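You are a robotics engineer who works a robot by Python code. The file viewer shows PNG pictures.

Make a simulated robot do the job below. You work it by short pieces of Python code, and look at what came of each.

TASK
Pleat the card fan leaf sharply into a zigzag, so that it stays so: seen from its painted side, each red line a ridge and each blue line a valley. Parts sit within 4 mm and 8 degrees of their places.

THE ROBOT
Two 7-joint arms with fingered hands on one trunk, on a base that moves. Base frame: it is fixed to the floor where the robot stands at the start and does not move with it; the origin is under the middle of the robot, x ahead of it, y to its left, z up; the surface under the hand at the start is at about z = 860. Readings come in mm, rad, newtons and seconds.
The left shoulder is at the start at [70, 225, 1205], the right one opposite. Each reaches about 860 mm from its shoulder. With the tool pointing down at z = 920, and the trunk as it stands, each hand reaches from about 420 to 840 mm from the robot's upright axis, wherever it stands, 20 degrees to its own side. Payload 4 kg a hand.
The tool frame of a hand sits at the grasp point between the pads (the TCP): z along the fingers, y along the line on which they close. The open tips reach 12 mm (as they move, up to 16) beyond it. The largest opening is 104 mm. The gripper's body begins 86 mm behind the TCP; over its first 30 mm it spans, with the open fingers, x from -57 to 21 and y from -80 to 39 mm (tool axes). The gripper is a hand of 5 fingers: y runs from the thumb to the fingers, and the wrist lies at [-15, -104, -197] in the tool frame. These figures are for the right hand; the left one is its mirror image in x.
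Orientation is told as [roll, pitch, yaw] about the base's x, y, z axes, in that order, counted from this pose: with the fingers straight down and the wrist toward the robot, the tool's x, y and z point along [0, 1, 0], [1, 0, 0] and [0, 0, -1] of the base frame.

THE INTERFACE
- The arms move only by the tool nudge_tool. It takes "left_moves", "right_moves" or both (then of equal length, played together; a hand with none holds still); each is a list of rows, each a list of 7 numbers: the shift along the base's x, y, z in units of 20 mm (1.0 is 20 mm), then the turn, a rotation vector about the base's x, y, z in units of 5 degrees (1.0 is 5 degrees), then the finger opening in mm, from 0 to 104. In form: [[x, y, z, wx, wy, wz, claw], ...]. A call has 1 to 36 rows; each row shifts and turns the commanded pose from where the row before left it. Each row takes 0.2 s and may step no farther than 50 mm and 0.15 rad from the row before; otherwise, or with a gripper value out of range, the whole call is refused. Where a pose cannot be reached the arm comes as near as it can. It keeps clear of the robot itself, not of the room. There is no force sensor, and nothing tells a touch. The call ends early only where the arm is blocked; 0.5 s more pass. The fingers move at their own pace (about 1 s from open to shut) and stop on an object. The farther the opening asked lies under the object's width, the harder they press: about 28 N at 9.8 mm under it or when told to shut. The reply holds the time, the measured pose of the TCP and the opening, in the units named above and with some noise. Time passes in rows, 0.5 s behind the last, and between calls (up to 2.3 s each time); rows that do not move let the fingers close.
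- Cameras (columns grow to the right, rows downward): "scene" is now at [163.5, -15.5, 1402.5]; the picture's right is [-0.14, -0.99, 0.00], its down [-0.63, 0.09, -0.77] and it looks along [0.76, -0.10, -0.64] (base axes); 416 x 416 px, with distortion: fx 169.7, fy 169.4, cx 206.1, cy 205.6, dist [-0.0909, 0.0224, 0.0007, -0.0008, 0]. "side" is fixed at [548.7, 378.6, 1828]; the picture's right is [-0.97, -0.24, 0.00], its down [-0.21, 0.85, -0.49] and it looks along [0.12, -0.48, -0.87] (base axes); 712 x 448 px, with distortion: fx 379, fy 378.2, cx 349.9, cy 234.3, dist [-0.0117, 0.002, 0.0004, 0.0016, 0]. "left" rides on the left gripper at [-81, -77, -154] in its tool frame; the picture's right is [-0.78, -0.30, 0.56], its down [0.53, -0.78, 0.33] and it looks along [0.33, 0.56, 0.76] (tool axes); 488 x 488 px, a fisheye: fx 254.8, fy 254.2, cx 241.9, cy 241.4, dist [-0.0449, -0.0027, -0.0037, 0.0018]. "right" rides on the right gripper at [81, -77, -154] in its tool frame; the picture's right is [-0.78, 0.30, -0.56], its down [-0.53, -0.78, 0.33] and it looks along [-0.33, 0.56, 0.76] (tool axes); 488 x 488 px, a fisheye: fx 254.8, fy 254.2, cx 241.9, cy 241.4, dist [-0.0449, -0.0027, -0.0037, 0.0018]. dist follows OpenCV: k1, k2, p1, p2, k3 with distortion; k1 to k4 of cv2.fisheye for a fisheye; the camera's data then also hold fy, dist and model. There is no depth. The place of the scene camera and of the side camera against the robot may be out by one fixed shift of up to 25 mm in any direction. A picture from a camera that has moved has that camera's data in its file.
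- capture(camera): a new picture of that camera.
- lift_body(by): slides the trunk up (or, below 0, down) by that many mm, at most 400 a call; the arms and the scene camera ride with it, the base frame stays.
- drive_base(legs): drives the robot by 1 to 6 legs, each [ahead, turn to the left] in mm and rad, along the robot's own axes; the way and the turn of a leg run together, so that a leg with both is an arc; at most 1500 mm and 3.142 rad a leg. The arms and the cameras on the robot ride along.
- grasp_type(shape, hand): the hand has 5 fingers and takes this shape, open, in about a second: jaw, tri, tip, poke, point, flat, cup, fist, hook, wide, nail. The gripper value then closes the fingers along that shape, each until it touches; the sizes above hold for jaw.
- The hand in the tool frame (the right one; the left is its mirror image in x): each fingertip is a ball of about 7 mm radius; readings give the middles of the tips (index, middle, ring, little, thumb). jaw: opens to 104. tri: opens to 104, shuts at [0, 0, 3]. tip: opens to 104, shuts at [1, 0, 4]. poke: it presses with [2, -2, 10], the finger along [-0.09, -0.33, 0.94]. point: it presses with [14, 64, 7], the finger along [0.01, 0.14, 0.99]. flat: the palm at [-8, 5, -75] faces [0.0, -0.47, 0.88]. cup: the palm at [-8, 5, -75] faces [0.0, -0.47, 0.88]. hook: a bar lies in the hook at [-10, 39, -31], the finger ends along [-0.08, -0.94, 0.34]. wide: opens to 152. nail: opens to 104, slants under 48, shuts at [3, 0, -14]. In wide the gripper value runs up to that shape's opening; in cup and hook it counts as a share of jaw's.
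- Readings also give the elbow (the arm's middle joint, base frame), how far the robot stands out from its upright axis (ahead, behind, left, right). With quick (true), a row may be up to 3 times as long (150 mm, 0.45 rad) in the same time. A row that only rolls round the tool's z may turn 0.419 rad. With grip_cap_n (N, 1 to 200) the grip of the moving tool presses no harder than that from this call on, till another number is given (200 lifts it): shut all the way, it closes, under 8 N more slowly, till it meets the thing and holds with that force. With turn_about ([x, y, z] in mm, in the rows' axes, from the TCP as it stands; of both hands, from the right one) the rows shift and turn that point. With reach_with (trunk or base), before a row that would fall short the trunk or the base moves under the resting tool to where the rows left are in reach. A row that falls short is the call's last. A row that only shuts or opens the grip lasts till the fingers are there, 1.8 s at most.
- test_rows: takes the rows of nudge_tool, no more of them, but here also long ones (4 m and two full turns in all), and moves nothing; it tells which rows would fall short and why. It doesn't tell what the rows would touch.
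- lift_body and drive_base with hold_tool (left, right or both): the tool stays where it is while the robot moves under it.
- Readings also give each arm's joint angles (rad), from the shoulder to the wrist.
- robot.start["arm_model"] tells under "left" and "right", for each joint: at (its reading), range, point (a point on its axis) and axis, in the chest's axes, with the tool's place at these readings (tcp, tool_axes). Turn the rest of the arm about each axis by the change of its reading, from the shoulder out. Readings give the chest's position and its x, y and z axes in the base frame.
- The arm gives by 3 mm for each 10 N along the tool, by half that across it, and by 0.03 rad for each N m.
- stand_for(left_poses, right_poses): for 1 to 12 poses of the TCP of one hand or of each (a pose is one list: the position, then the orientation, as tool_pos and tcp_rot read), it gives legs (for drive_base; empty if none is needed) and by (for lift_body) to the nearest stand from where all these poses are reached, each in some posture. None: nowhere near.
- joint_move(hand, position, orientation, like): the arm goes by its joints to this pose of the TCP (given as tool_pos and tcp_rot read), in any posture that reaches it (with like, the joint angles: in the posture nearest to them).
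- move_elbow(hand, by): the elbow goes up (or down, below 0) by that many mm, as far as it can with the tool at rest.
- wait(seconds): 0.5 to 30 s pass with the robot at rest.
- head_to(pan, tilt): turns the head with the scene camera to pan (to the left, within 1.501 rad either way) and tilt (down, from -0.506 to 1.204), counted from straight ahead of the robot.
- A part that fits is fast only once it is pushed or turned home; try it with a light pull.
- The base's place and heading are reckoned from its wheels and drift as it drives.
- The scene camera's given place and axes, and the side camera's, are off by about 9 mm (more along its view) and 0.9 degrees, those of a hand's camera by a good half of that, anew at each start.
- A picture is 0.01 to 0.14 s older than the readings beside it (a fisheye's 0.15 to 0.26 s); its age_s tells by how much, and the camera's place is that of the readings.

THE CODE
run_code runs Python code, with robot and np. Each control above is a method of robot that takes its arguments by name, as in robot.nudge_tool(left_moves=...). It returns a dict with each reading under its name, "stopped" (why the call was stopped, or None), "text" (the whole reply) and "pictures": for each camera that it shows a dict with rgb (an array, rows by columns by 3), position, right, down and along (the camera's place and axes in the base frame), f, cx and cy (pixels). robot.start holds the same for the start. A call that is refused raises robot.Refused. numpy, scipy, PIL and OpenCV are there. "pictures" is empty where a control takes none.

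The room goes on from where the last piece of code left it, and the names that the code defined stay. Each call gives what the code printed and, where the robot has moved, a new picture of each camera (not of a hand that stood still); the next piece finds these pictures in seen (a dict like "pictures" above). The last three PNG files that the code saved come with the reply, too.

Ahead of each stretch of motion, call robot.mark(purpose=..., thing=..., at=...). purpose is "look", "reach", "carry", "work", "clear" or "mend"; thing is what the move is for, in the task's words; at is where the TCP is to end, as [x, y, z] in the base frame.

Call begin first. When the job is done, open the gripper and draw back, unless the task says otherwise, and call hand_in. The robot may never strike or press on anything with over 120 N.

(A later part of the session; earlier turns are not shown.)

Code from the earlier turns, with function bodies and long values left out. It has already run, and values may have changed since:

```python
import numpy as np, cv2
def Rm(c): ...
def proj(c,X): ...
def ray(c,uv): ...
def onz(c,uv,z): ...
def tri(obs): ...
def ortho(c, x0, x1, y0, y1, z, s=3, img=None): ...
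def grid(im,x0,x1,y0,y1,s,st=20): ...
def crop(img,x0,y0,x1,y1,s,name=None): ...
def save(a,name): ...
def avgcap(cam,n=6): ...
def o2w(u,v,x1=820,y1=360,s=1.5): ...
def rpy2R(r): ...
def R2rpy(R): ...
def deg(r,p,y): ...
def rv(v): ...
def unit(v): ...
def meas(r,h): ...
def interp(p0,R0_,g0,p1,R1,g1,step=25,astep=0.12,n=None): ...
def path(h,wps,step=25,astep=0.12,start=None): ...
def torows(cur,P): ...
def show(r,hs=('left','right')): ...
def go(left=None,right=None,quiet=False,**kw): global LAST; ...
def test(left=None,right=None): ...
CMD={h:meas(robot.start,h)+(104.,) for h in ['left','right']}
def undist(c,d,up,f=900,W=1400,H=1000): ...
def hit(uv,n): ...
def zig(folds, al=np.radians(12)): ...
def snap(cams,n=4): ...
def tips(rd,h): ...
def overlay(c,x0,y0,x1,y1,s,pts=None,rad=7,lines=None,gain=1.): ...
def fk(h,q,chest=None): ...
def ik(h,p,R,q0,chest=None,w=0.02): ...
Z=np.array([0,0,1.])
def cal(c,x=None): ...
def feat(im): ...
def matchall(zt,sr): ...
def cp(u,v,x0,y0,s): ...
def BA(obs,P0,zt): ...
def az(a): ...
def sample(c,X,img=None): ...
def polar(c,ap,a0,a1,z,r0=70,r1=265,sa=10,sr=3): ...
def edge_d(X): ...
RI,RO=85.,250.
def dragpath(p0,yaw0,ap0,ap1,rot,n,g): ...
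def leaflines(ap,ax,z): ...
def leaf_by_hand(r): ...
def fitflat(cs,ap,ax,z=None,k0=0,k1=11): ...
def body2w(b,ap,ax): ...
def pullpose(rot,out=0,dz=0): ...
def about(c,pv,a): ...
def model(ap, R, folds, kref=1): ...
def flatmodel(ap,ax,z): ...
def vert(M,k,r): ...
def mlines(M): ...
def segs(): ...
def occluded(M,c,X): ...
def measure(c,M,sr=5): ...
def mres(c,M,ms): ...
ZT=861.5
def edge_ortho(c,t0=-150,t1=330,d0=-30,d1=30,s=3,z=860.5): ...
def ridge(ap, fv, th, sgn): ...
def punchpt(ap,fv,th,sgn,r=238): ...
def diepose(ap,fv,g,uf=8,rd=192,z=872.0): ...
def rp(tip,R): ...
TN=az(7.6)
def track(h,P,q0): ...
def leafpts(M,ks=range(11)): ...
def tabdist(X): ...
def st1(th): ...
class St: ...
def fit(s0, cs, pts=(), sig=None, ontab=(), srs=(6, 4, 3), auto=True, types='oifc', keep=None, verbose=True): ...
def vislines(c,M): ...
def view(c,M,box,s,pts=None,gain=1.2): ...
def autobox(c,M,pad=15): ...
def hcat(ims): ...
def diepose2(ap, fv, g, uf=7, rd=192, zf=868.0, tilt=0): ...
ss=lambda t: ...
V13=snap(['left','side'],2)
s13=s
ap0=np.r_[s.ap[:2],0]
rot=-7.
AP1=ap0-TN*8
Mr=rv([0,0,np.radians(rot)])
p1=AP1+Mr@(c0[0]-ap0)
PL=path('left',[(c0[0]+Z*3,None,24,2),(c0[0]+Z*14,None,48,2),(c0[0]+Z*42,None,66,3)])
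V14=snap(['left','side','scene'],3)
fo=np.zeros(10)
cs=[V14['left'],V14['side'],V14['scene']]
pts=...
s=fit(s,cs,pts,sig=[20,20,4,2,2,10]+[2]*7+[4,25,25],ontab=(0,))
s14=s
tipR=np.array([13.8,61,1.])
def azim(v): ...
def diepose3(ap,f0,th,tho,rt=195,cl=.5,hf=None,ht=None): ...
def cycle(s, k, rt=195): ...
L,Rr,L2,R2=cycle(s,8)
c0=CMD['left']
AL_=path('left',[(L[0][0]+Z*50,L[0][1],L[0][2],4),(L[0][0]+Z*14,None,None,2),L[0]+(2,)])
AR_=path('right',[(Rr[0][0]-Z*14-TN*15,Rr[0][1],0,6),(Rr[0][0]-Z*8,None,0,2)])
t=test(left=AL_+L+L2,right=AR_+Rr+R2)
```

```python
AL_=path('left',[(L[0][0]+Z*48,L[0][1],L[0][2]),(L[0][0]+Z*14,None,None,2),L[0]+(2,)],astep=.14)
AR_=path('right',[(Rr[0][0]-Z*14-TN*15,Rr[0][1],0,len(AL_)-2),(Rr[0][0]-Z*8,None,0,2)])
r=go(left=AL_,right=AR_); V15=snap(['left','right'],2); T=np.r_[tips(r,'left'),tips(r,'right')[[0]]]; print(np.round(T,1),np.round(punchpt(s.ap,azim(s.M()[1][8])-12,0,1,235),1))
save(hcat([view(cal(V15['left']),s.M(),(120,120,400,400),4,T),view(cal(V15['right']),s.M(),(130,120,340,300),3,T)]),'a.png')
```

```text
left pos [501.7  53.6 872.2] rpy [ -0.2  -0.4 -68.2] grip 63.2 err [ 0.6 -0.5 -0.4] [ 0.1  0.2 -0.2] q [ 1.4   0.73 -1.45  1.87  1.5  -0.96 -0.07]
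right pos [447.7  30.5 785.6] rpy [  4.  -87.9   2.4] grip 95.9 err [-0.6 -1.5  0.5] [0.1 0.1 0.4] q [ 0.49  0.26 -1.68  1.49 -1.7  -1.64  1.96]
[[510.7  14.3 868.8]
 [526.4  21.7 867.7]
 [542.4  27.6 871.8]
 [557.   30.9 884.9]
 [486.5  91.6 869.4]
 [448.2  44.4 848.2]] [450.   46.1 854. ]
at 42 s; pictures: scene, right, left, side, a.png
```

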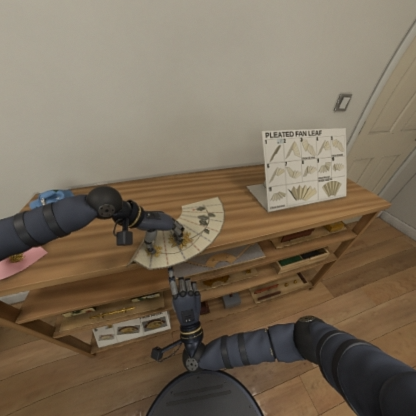

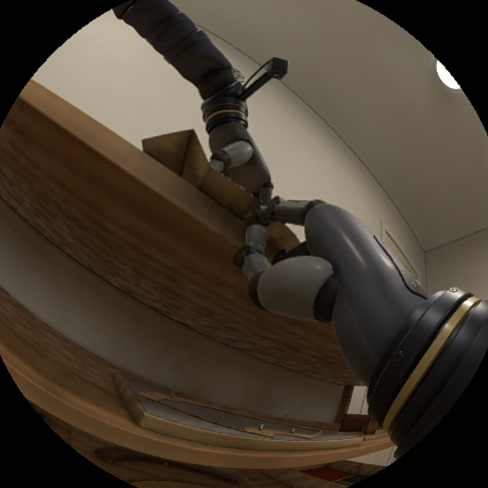

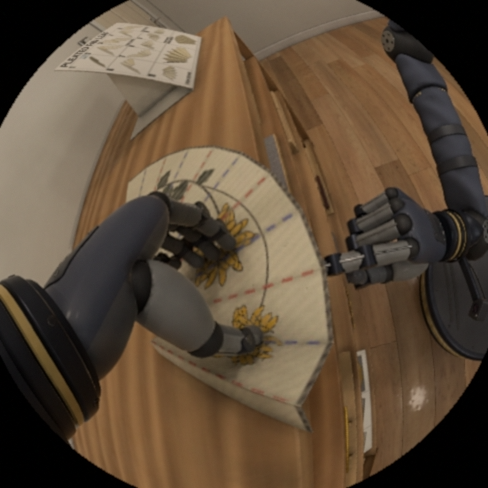

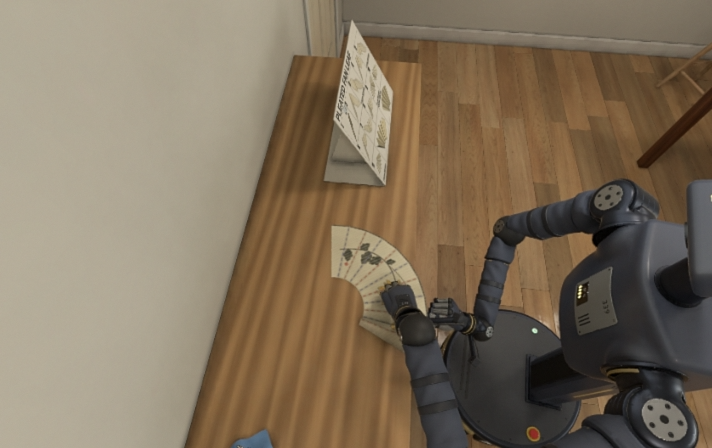

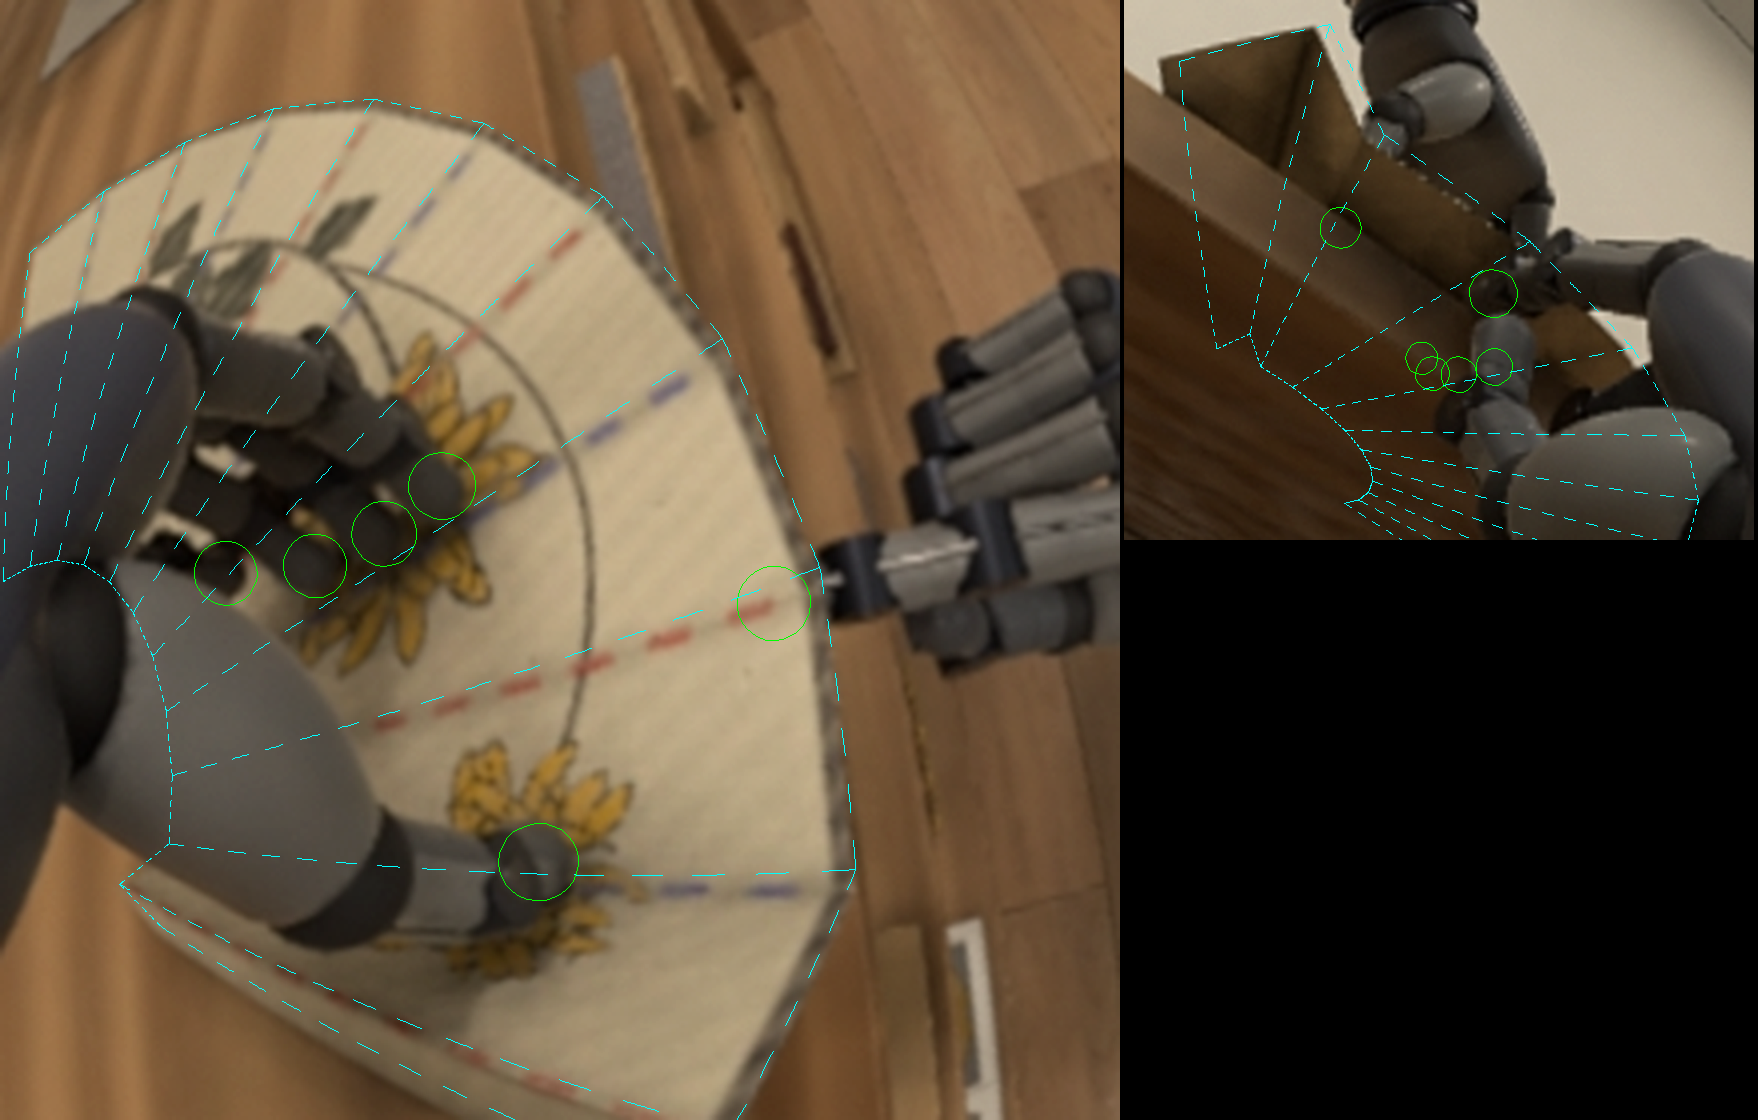

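```python
V15.update(snap(['side'],2))
pts=[(1,11,RO,cp(1159-1124,60,130,120,3)),(1,10,RO,cp(1316-1124,27,130,120,3))]
s=fit(s14,[V15['left'],V15['right'],V15['side']],pts,sig=[8,8,2,1,1,4]+[1.5]*8+[8,8],ontab=(0,7),keep=lambda i,m:i!=1,srs=(6,4,3)); s15=s
L,Rr,L2,R2=cycle(s,8)
off=np.array([.6,1.5,0]); Rr=[(p+off,R,g) for p,R,g in Rr]; R2=[(p+off,R,g) for p,R,g in R2]
L[0]=(L[0][0],L[0][1],CMD['left'][2]); L[1]=L[0]
robot.mark(purpose='work',thing='card fan leaf: raise the second ridge',at=list(Rr[-1][0]))
r=go(left=L,right=Rr); V16=snap(['left','right'],1); T=np.r_[tips(r,'left'),tips(r,'right')[[0]]]
def predict(s,k,th):
    s2=s.reref(k+1); M=s.M(); f0=azim(M[1][k])-12; b,hd=ridge(s.ap,f0,th,1)[1:]; fo=s.fo.copy()
    fo[k-1]=180-2*np.degrees(hd); fo[k-2]=-th; fo[k]=-th-np.degrees(np.arccos(abs(M[2][k+1][2])))
    return St(s.ap,rv([0,0,np.radians(f0+2*b+12*(k-1))]),fo)
sp=predict(s,8,57)
save(hcat([view(cal(V16['left']),sp.M(),(120,120,400,440),4,T),view(cal(V16['right']),sp.M(),(130,120,340,300),3,T)]),'a.png')
```

```text
apex [682.   87.2 861.6] edge_d 215.8 folds [ -0.6  -0.7   0.7   0.   -0.1  -0.2   0.5  -1.  -46.5  97.6]
 azim [ -74.6  -86.6  -98.6 -110.6 -122.6 -134.6 -146.6 -158.6 -170.6  177.4  169.2  161.6]
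 z_out [ 0.1 -0.7 -1.  -0.5 -0.7 -0.9 -0.9 -0.7 -0.9 -0.2 38.  -2.8]
 z_in [ 0.1 -0.2 -0.2 -0.1 -0.2 -0.2 -0.2 -0.1 -0.2  0.  13.  -0.9]
 d_out [249.6 197.3 145.9  97.5  54.3  18.1  -9.4 -27.1 -34.1 -30.3 -18.7  -9. ]
 sd folds [1.  1.1 1.  1.1 1.  1.1 1.1 1.3 1.8 1.1] rms 0.39 [40, 0, 62]
 pt res [0.2 0.1]
f0 -182.6 tho 47.3 g [63.8 63.8 60.5 56.7 52.8 48.8 44.2 39.9 35.4 28.3 20.2 12.8  6.1  0. ] tip d -19.1
left pos [491.3  71.5 876.6] rpy [  0.2   4.2 -79.4] grip 36.9 err [-0.6 -1.   1.7] [-0.2 -0.2  0.1] q [ 1.43  0.72 -1.43  1.82  1.65 -1.09 -0.33]
right pos [446.4  56.8 829.5] rpy [  4.2 -88.1   1.1] grip 95.9 err [-1.2 -1.7  1.3] [ 0.1 -0.1  0. ] q [ 0.53  0.22 -1.66  1.6  -1.67 -1.61  1.8 ]
at 45 s; pictures: scene, right, left, side, a.png
```

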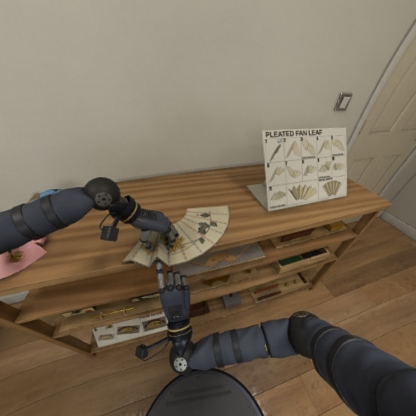

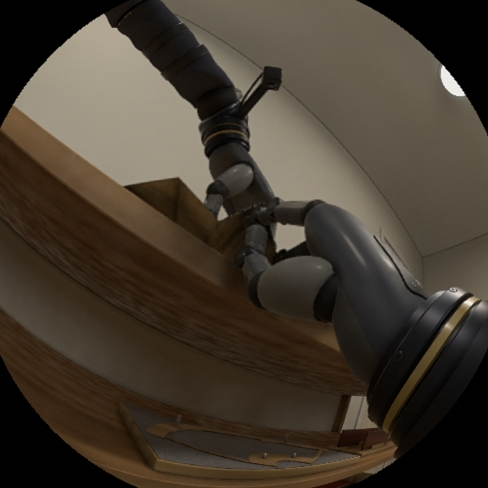

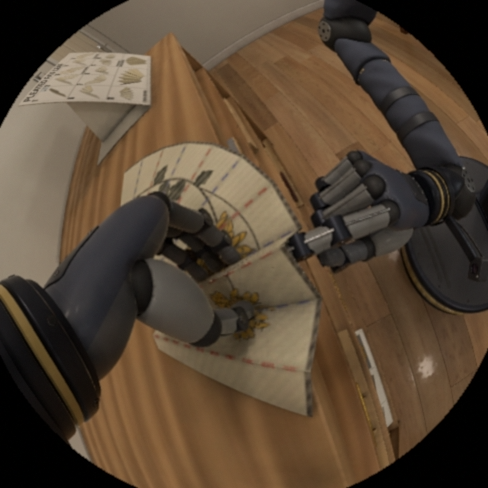

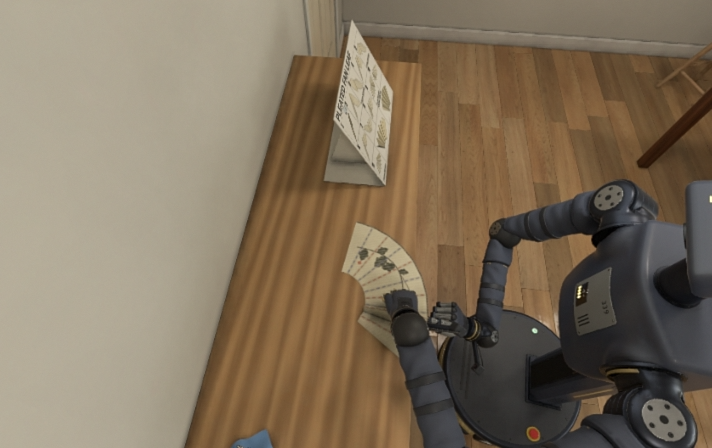

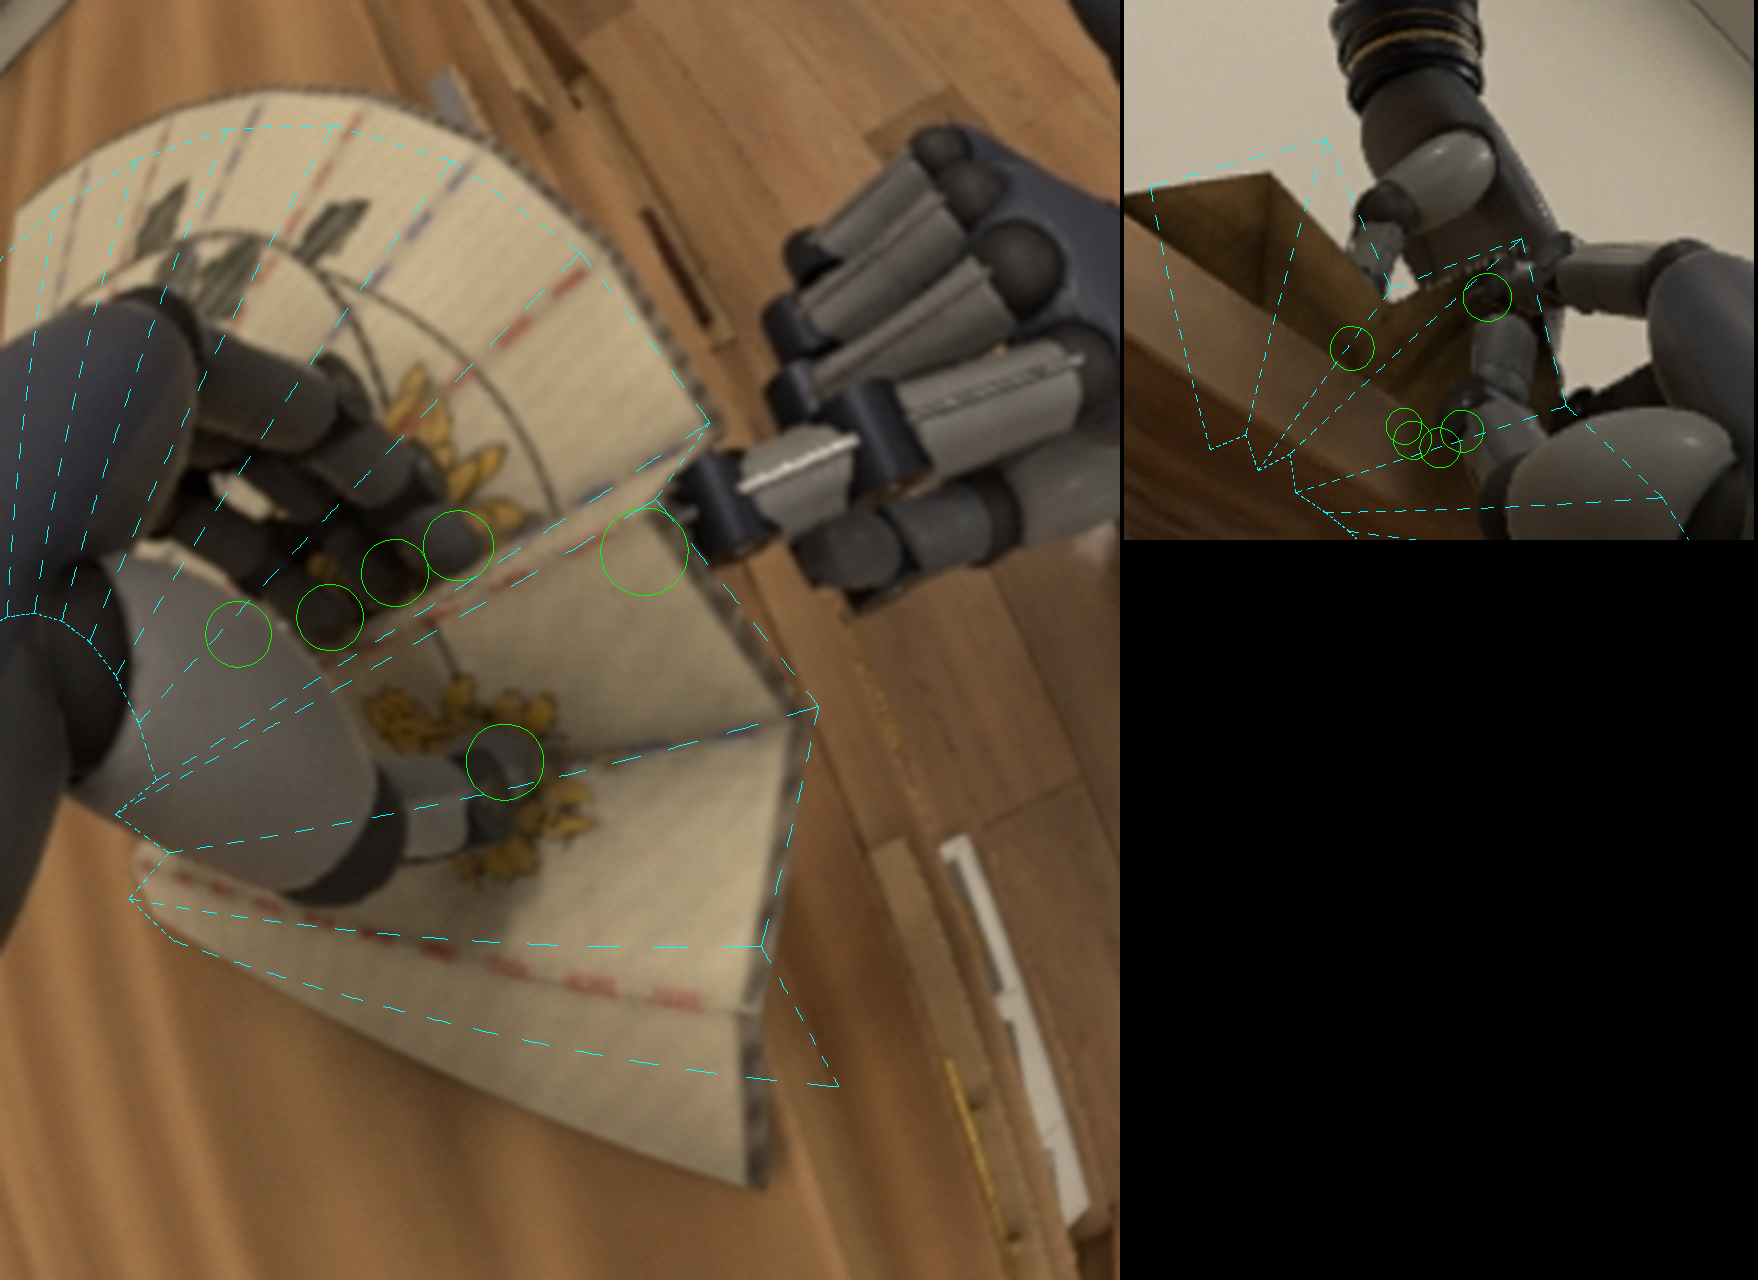

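```python
V16=snap(['left','right','side','scene'],2)
b=(120,120,4)
pts=[(0,11,RO,cp(768,1191,*b)),(0,10,RO,cp(762,1014,*b)),(0,9,RO,cp(815,710,*b)),(0,8,RO,cp(655,492,*b)),(0,7,RO,cp(722,425,*b)),(0,6,RO,cp(623,255,*b)),(0,5,RO,cp(492,142,*b)),(0,10,RI,cp(134,850,*b)),(1,10,RO,cp(1270-1124,172,130,120,3)),(2,0,RO,np.array([356,222.5])),(2,0,RI,np.array([341.5,272]))]
s=fit(sp,[V16['left'],V16['right'],V16['side']],pts,sig=[20,20,3,2,2,10]+[2]*6+[25]*4,ontab=(0,),keep=lambda i,m:i!=1 and m[0][0]<7,srs=(5,3)); s16=s
save(hcat([view(s.C[0],s.M(),(120,120,400,440),4,T),view(s.C[1],s.M(),(100,120,310,300),3,T)]),'a.png')
```

```text
apex [682.4  67.1 861.1] edge_d 213.5 folds [ -0.3  -0.7   0.8   0.3   0.5  -5.1 -56.3 114.5 -82.4  59. ]
 azim [ -90.5 -102.5 -114.4 -126.4 -138.4 -150.4 -162.4 -174.4  179.6  172.7  161.9  151.9]
 z_out [-0.  -0.6 -0.8 -0.4 -0.7 -1.3 -2.2  1.5 46.7  3.9 27.4 -1.2]
 z_in [-0.2 -0.4 -0.5 -0.4 -0.5 -0.7 -1.   0.3 15.6  1.1  9.1 -0.6]
 d_out [178.4 127.7  80.8  39.6   6.1 -18.4 -32.8 -36.4 -29.7 -28.1 -10.5  10.5]
 sd folds [1.4 1.3 1.3 1.3 1.2 1.5 1.2 0.7 1.2 1.2] rms 0.78 [22, 0, 45]
 pt res [0.2 1.3 2.3 0.1 1.2 1.8 0.5 3.4 0.4 1.2 0.9]
at 45 s; pictures: a.png
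```

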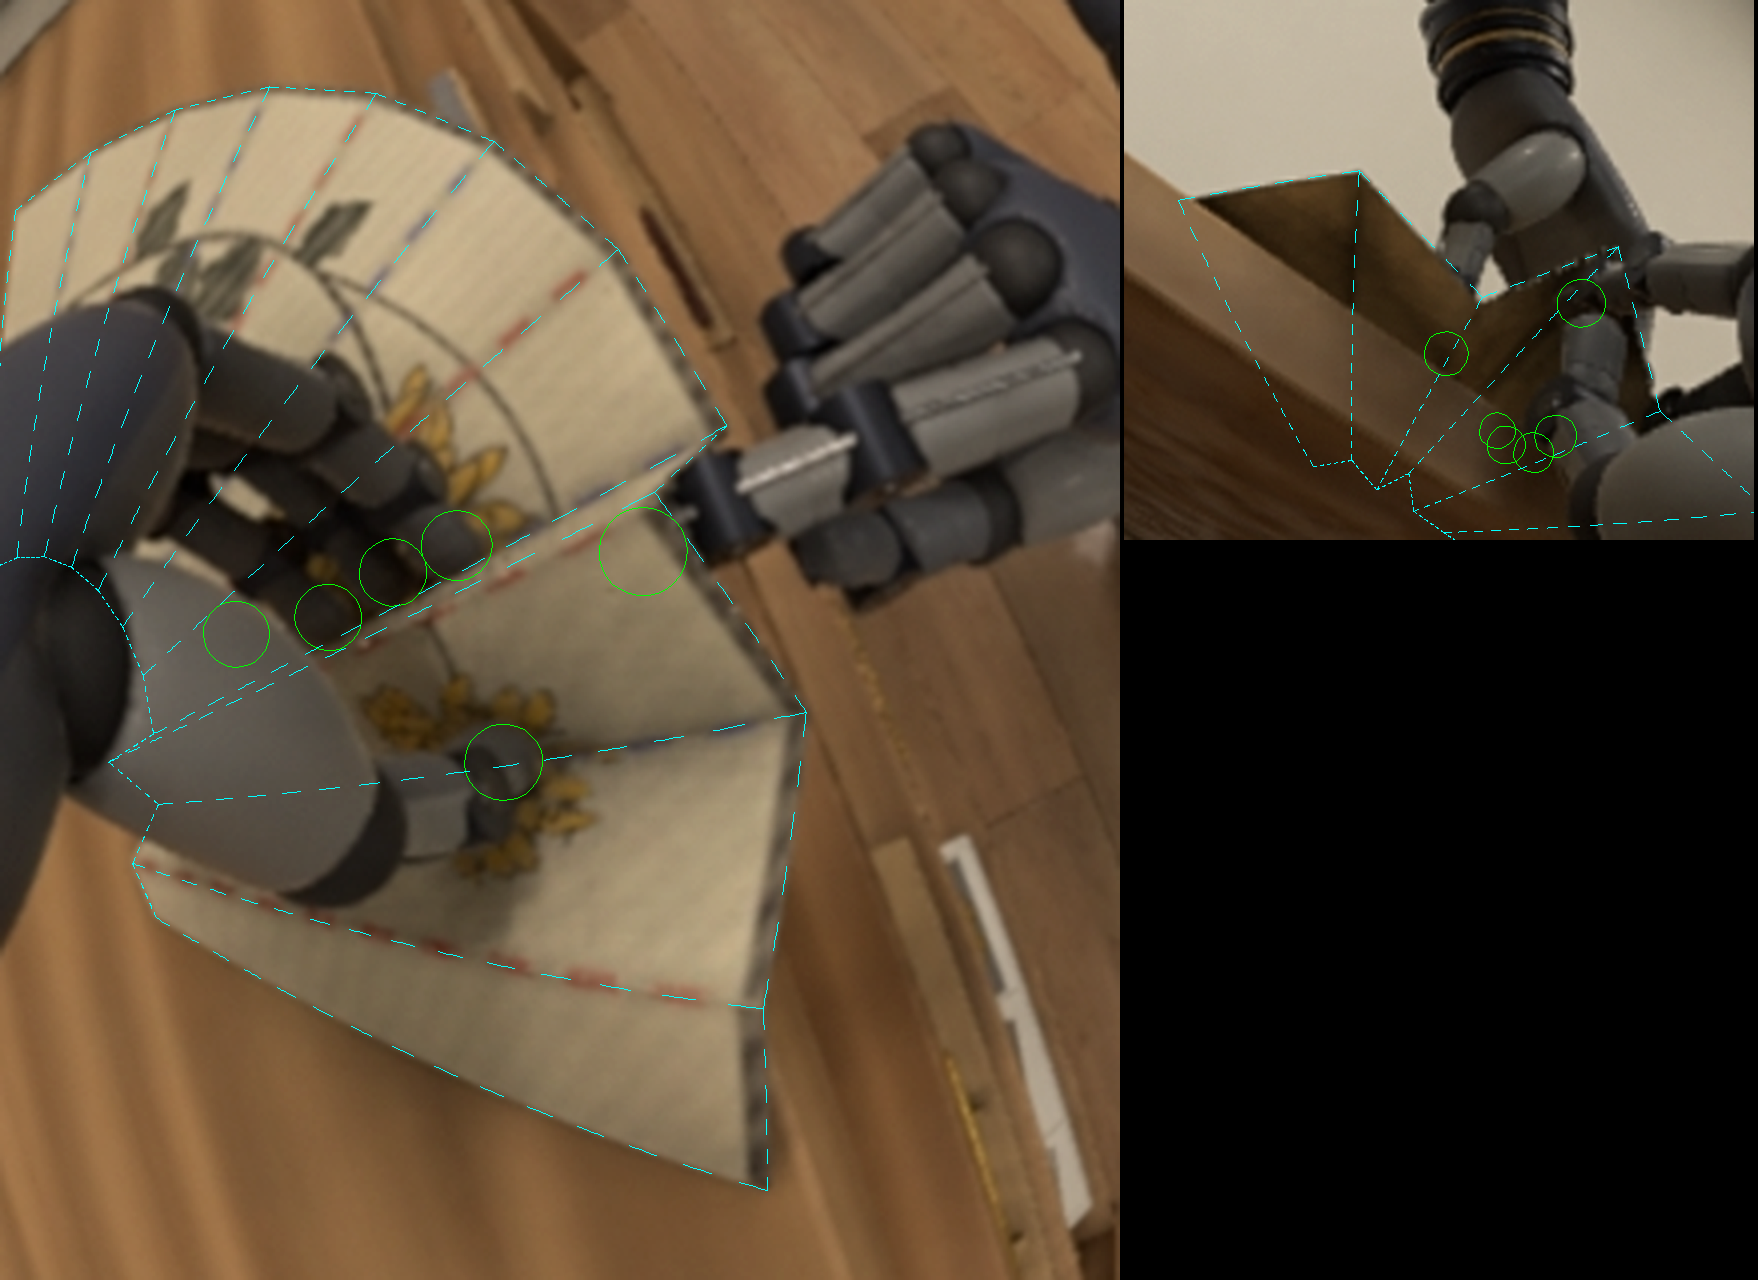

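```python
def pinchrows(ap,fr,rt,g0,h1=15,n=4):
    c0=CMD['left']; p1=np.r_[ap[:2],ZT+h1+3.6]+az(fr)*rt; R1=deg(0,0,fr+90)
    P=interp(c0[0],c0[1],g0,p1,R1,6,n=n); return P+[(p1,R1,0.)]*2
def backout(fr):
    c=CMD['right']; e=az(fr)
    return [(c[0]+e*10-Z*1,c[1],0),(c[0]+e*30-Z*3,c[1],0),(c[0]+e*42-Z*18,c[1],0),(c[0]+e*42-Z*34,c[1],0),(c[0]+e*42-Z*46,c[1],0)]
PL=[CMD['left']]+pinchrows(s.ap,178.5,192,CMD['left'][2]); PR=backout(181)
robot.mark(purpose='work',thing='card fan leaf: pinch the second ridge sharp',at=list(PL[-1][0]))
r=go(left=PL,right=PR); V17=snap(['left','right','side','scene'],1); T=tips(r,'left'); print(np.round(T,1))
save(hcat([crop(V17['left']['rgb'],120,130,380,440,4),crop(V17['right']['rgb'],100,120,310,300,3)]),'a.png')
```

```text
left pos [491.7  70.9 881.3] rpy [ -0.2   0.1 -91.4] grip 23.5 err [ 1.2 -1.3  1.2] [0.1 0.2 0.1] q [ 1.4   0.72 -1.39  1.75  1.83 -1.13 -0.65]
right pos [405.6  56.4 782. ] rpy [  4.2 -87.9   1.1] grip 0.1 err [-0.  -1.4 -0.2] [ 0.1  0.1 -0.1] q [ 0.43  0.19 -1.71  1.49 -1.75 -1.69  1.87]
[[485.3  53.8 878.3]
 [502.6  51.2 877.7]
 [517.5  46.2 880.7]
 [533.7  52.2 892.6]
 [491.6  83.8 879.4]]
at 48 s; pictures: scene, right, left, side, a.png
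```

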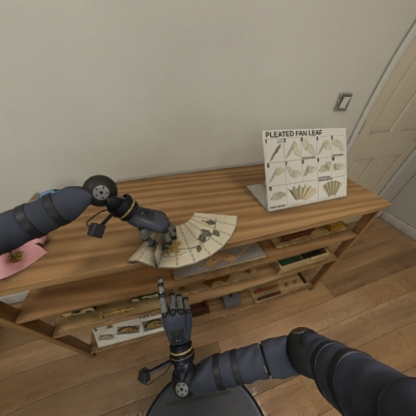

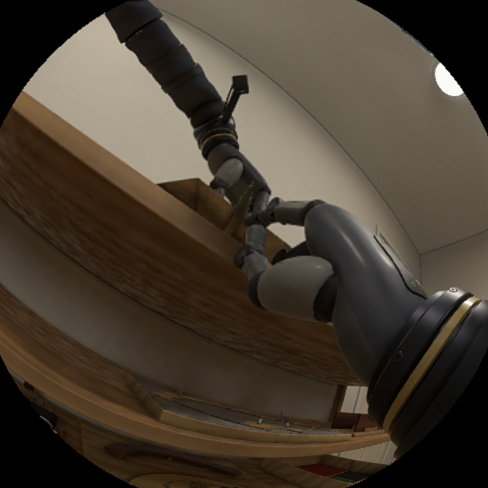

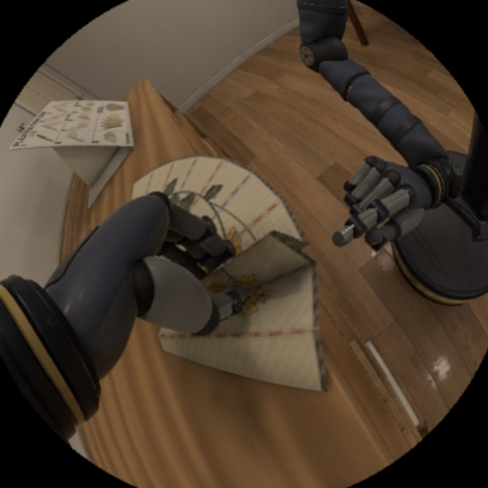

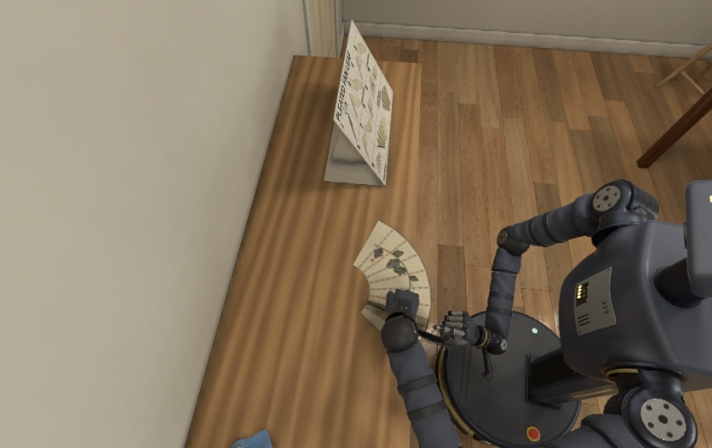

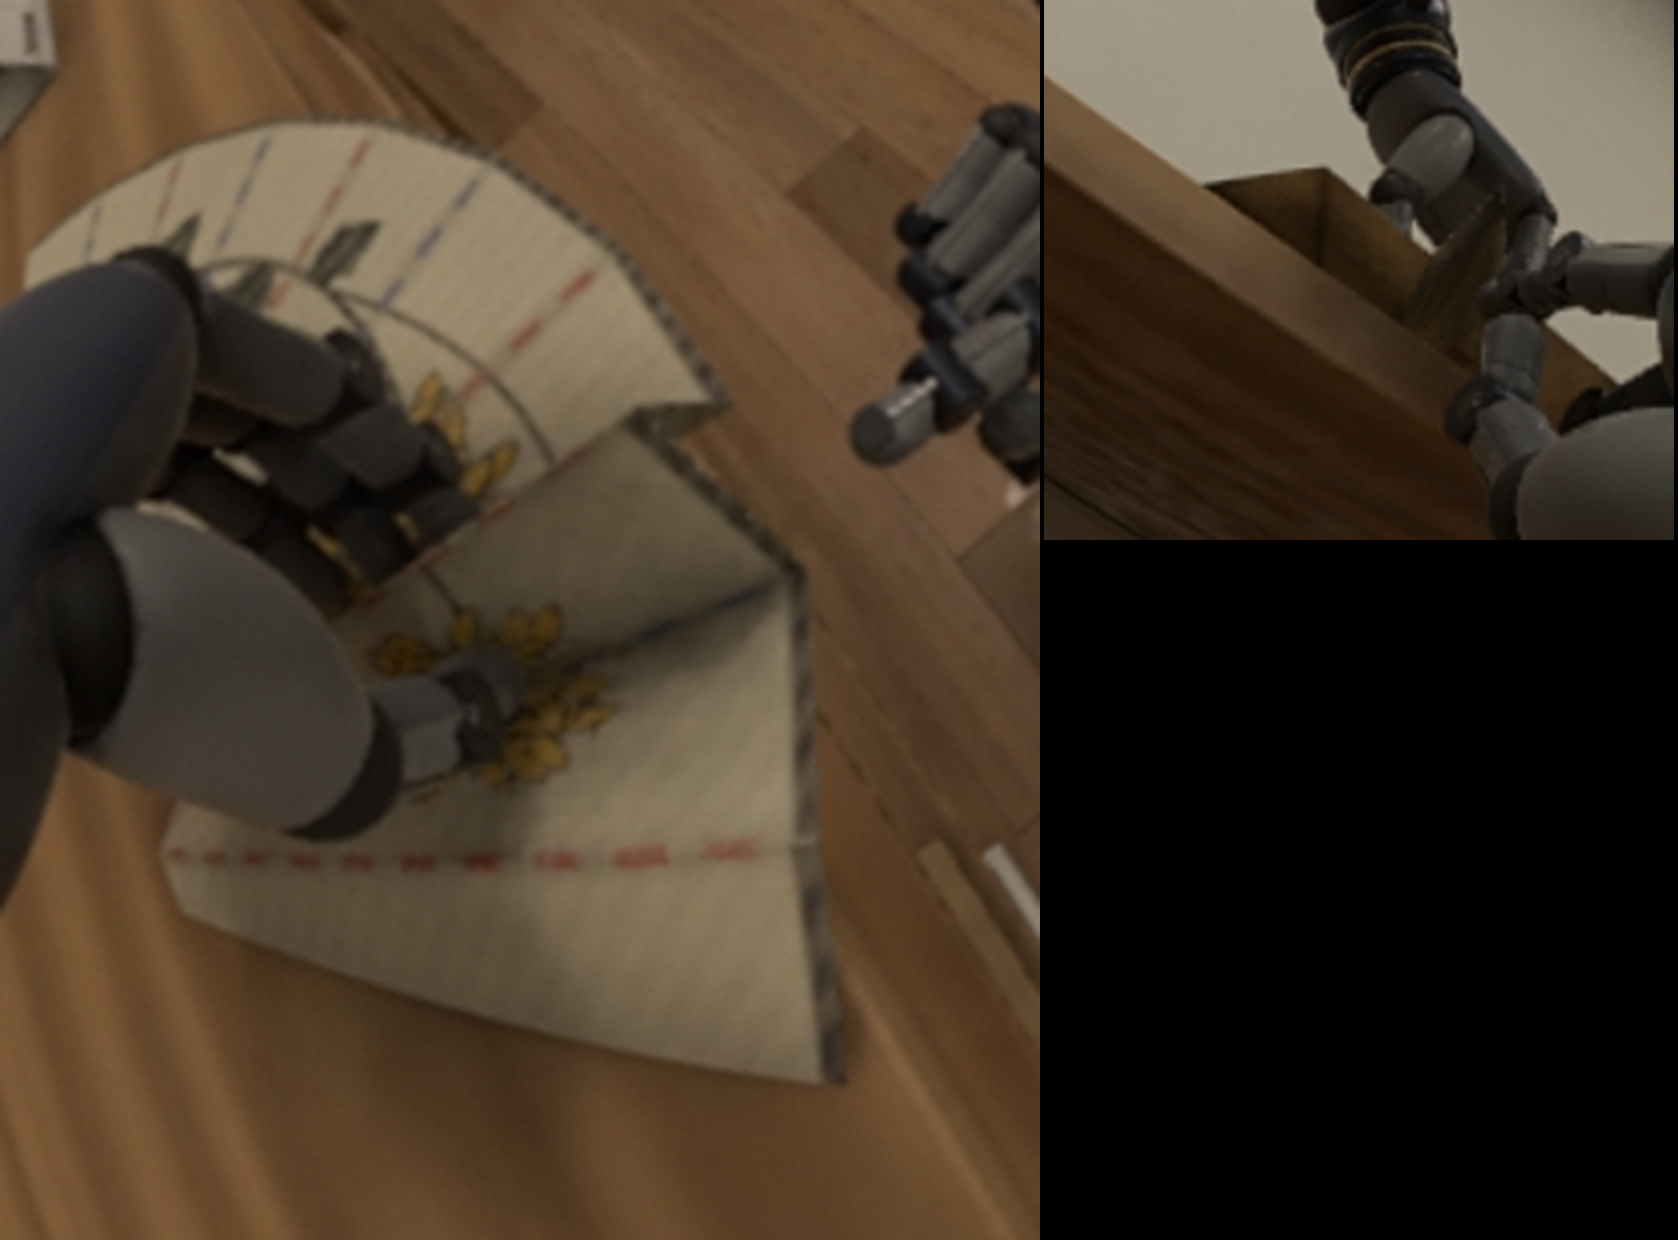

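```python
V17=snap(['left','right','side','scene'],2)
save(hcat([crop(V17['left']['rgb'],120,130,380,440,4),crop(V17['side']['rgb'],330,205,450,345,6)]),'a.png')
```

```text
at 48 s; pictures: a.png
```

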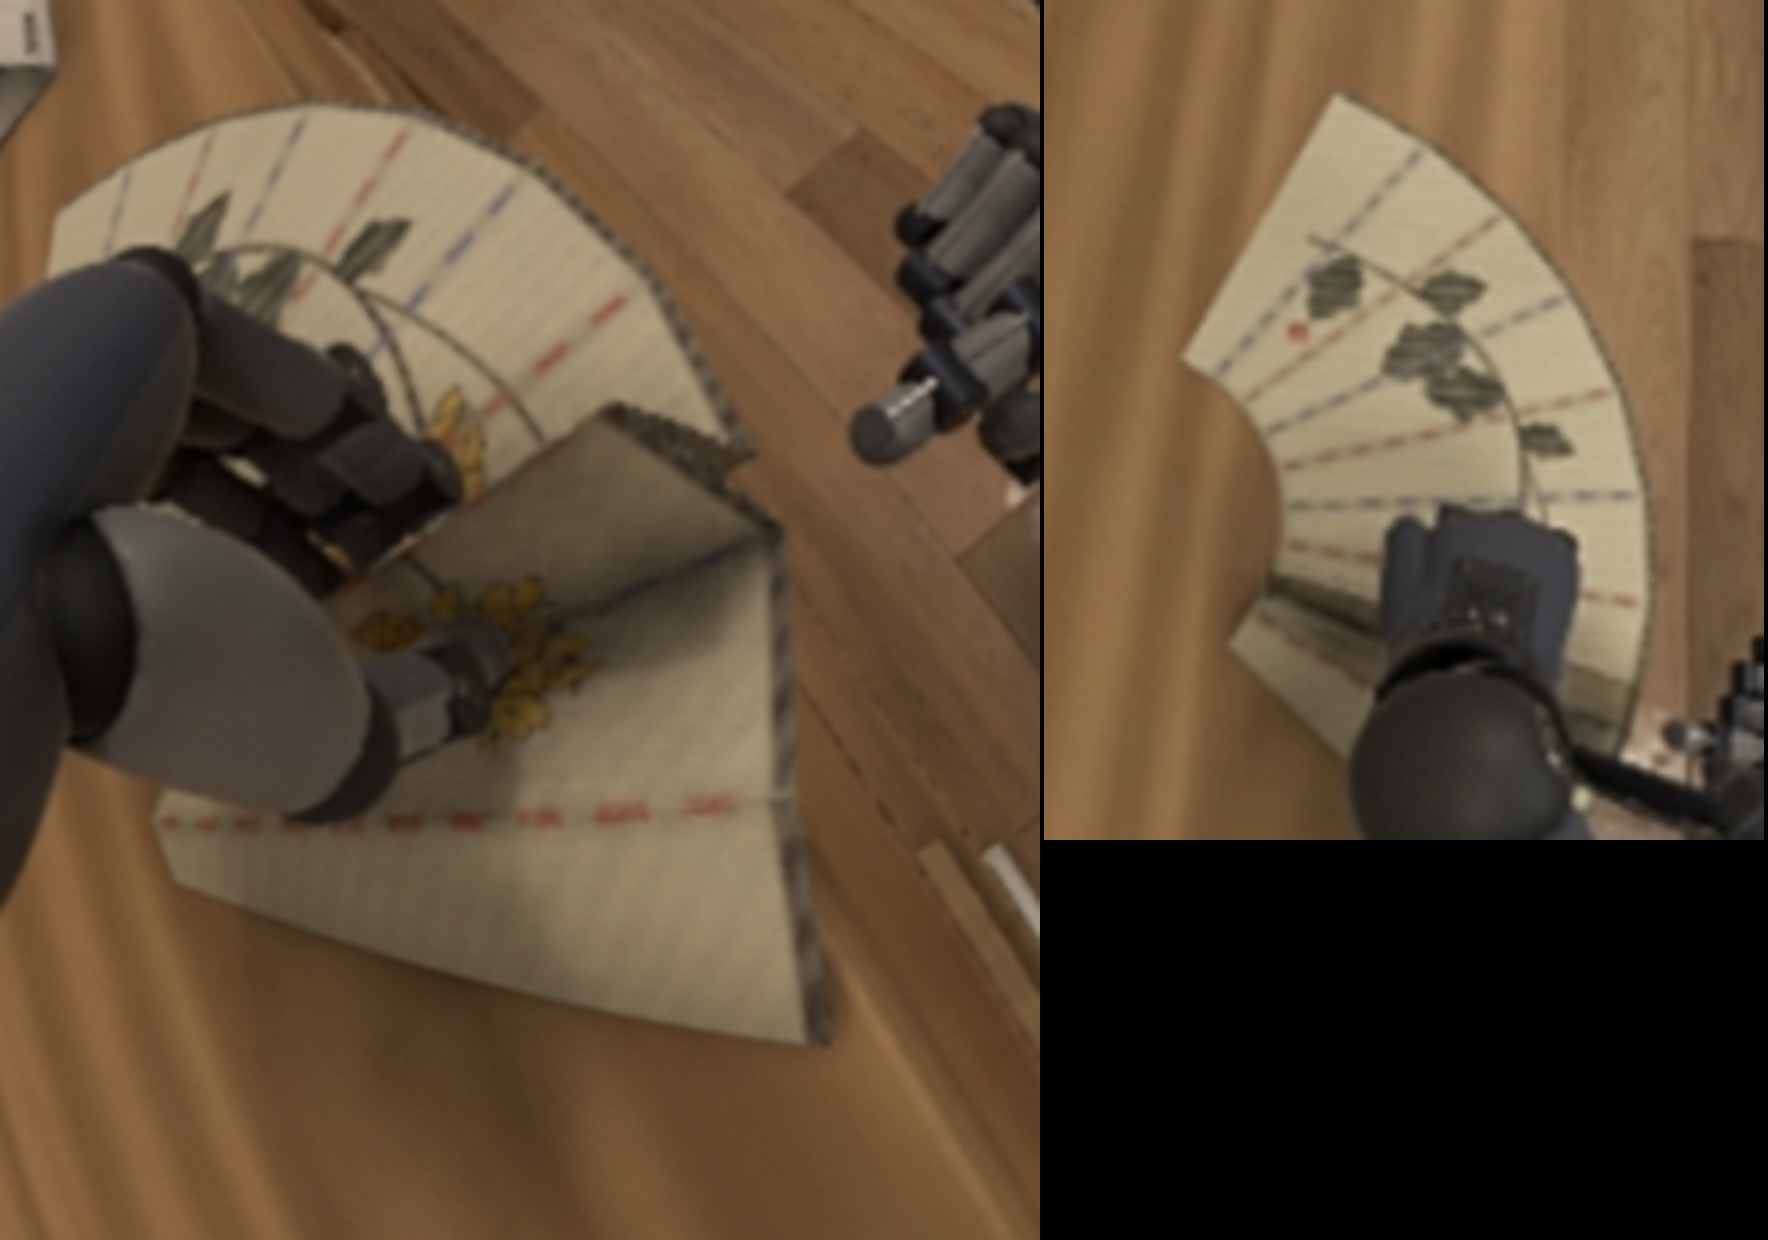

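```python
r=robot.wait(seconds=1.0); LAST=r; show(r,['left']); T=tips(r,'left'); print(np.round(T,1))
V17=snap(['left','right','side','scene'],2)
save(hcat([crop(V17['left']['rgb'],120,130,380,440,4),crop(V17['side']['rgb'],330,205,450,345,6)]),'a.png')
```

```text
left pos [491.8  70.9 881.3] rpy [ -0.2   0.1 -91.4] grip 11.7 err [ 1.3 -1.3  1.2] [0.1 0.2 0.1] q [ 1.4   0.72 -1.39  1.75  1.83 -1.13 -0.65]
[[485.8  60.9 878. ]
 [502.3  57.7 879.6]
 [519.1  52.1 880.7]
 [533.1  56.4 892.5]
 [492.2  73.9 880.7]]
at 49 s; pictures: scene, left, side, a.png
```

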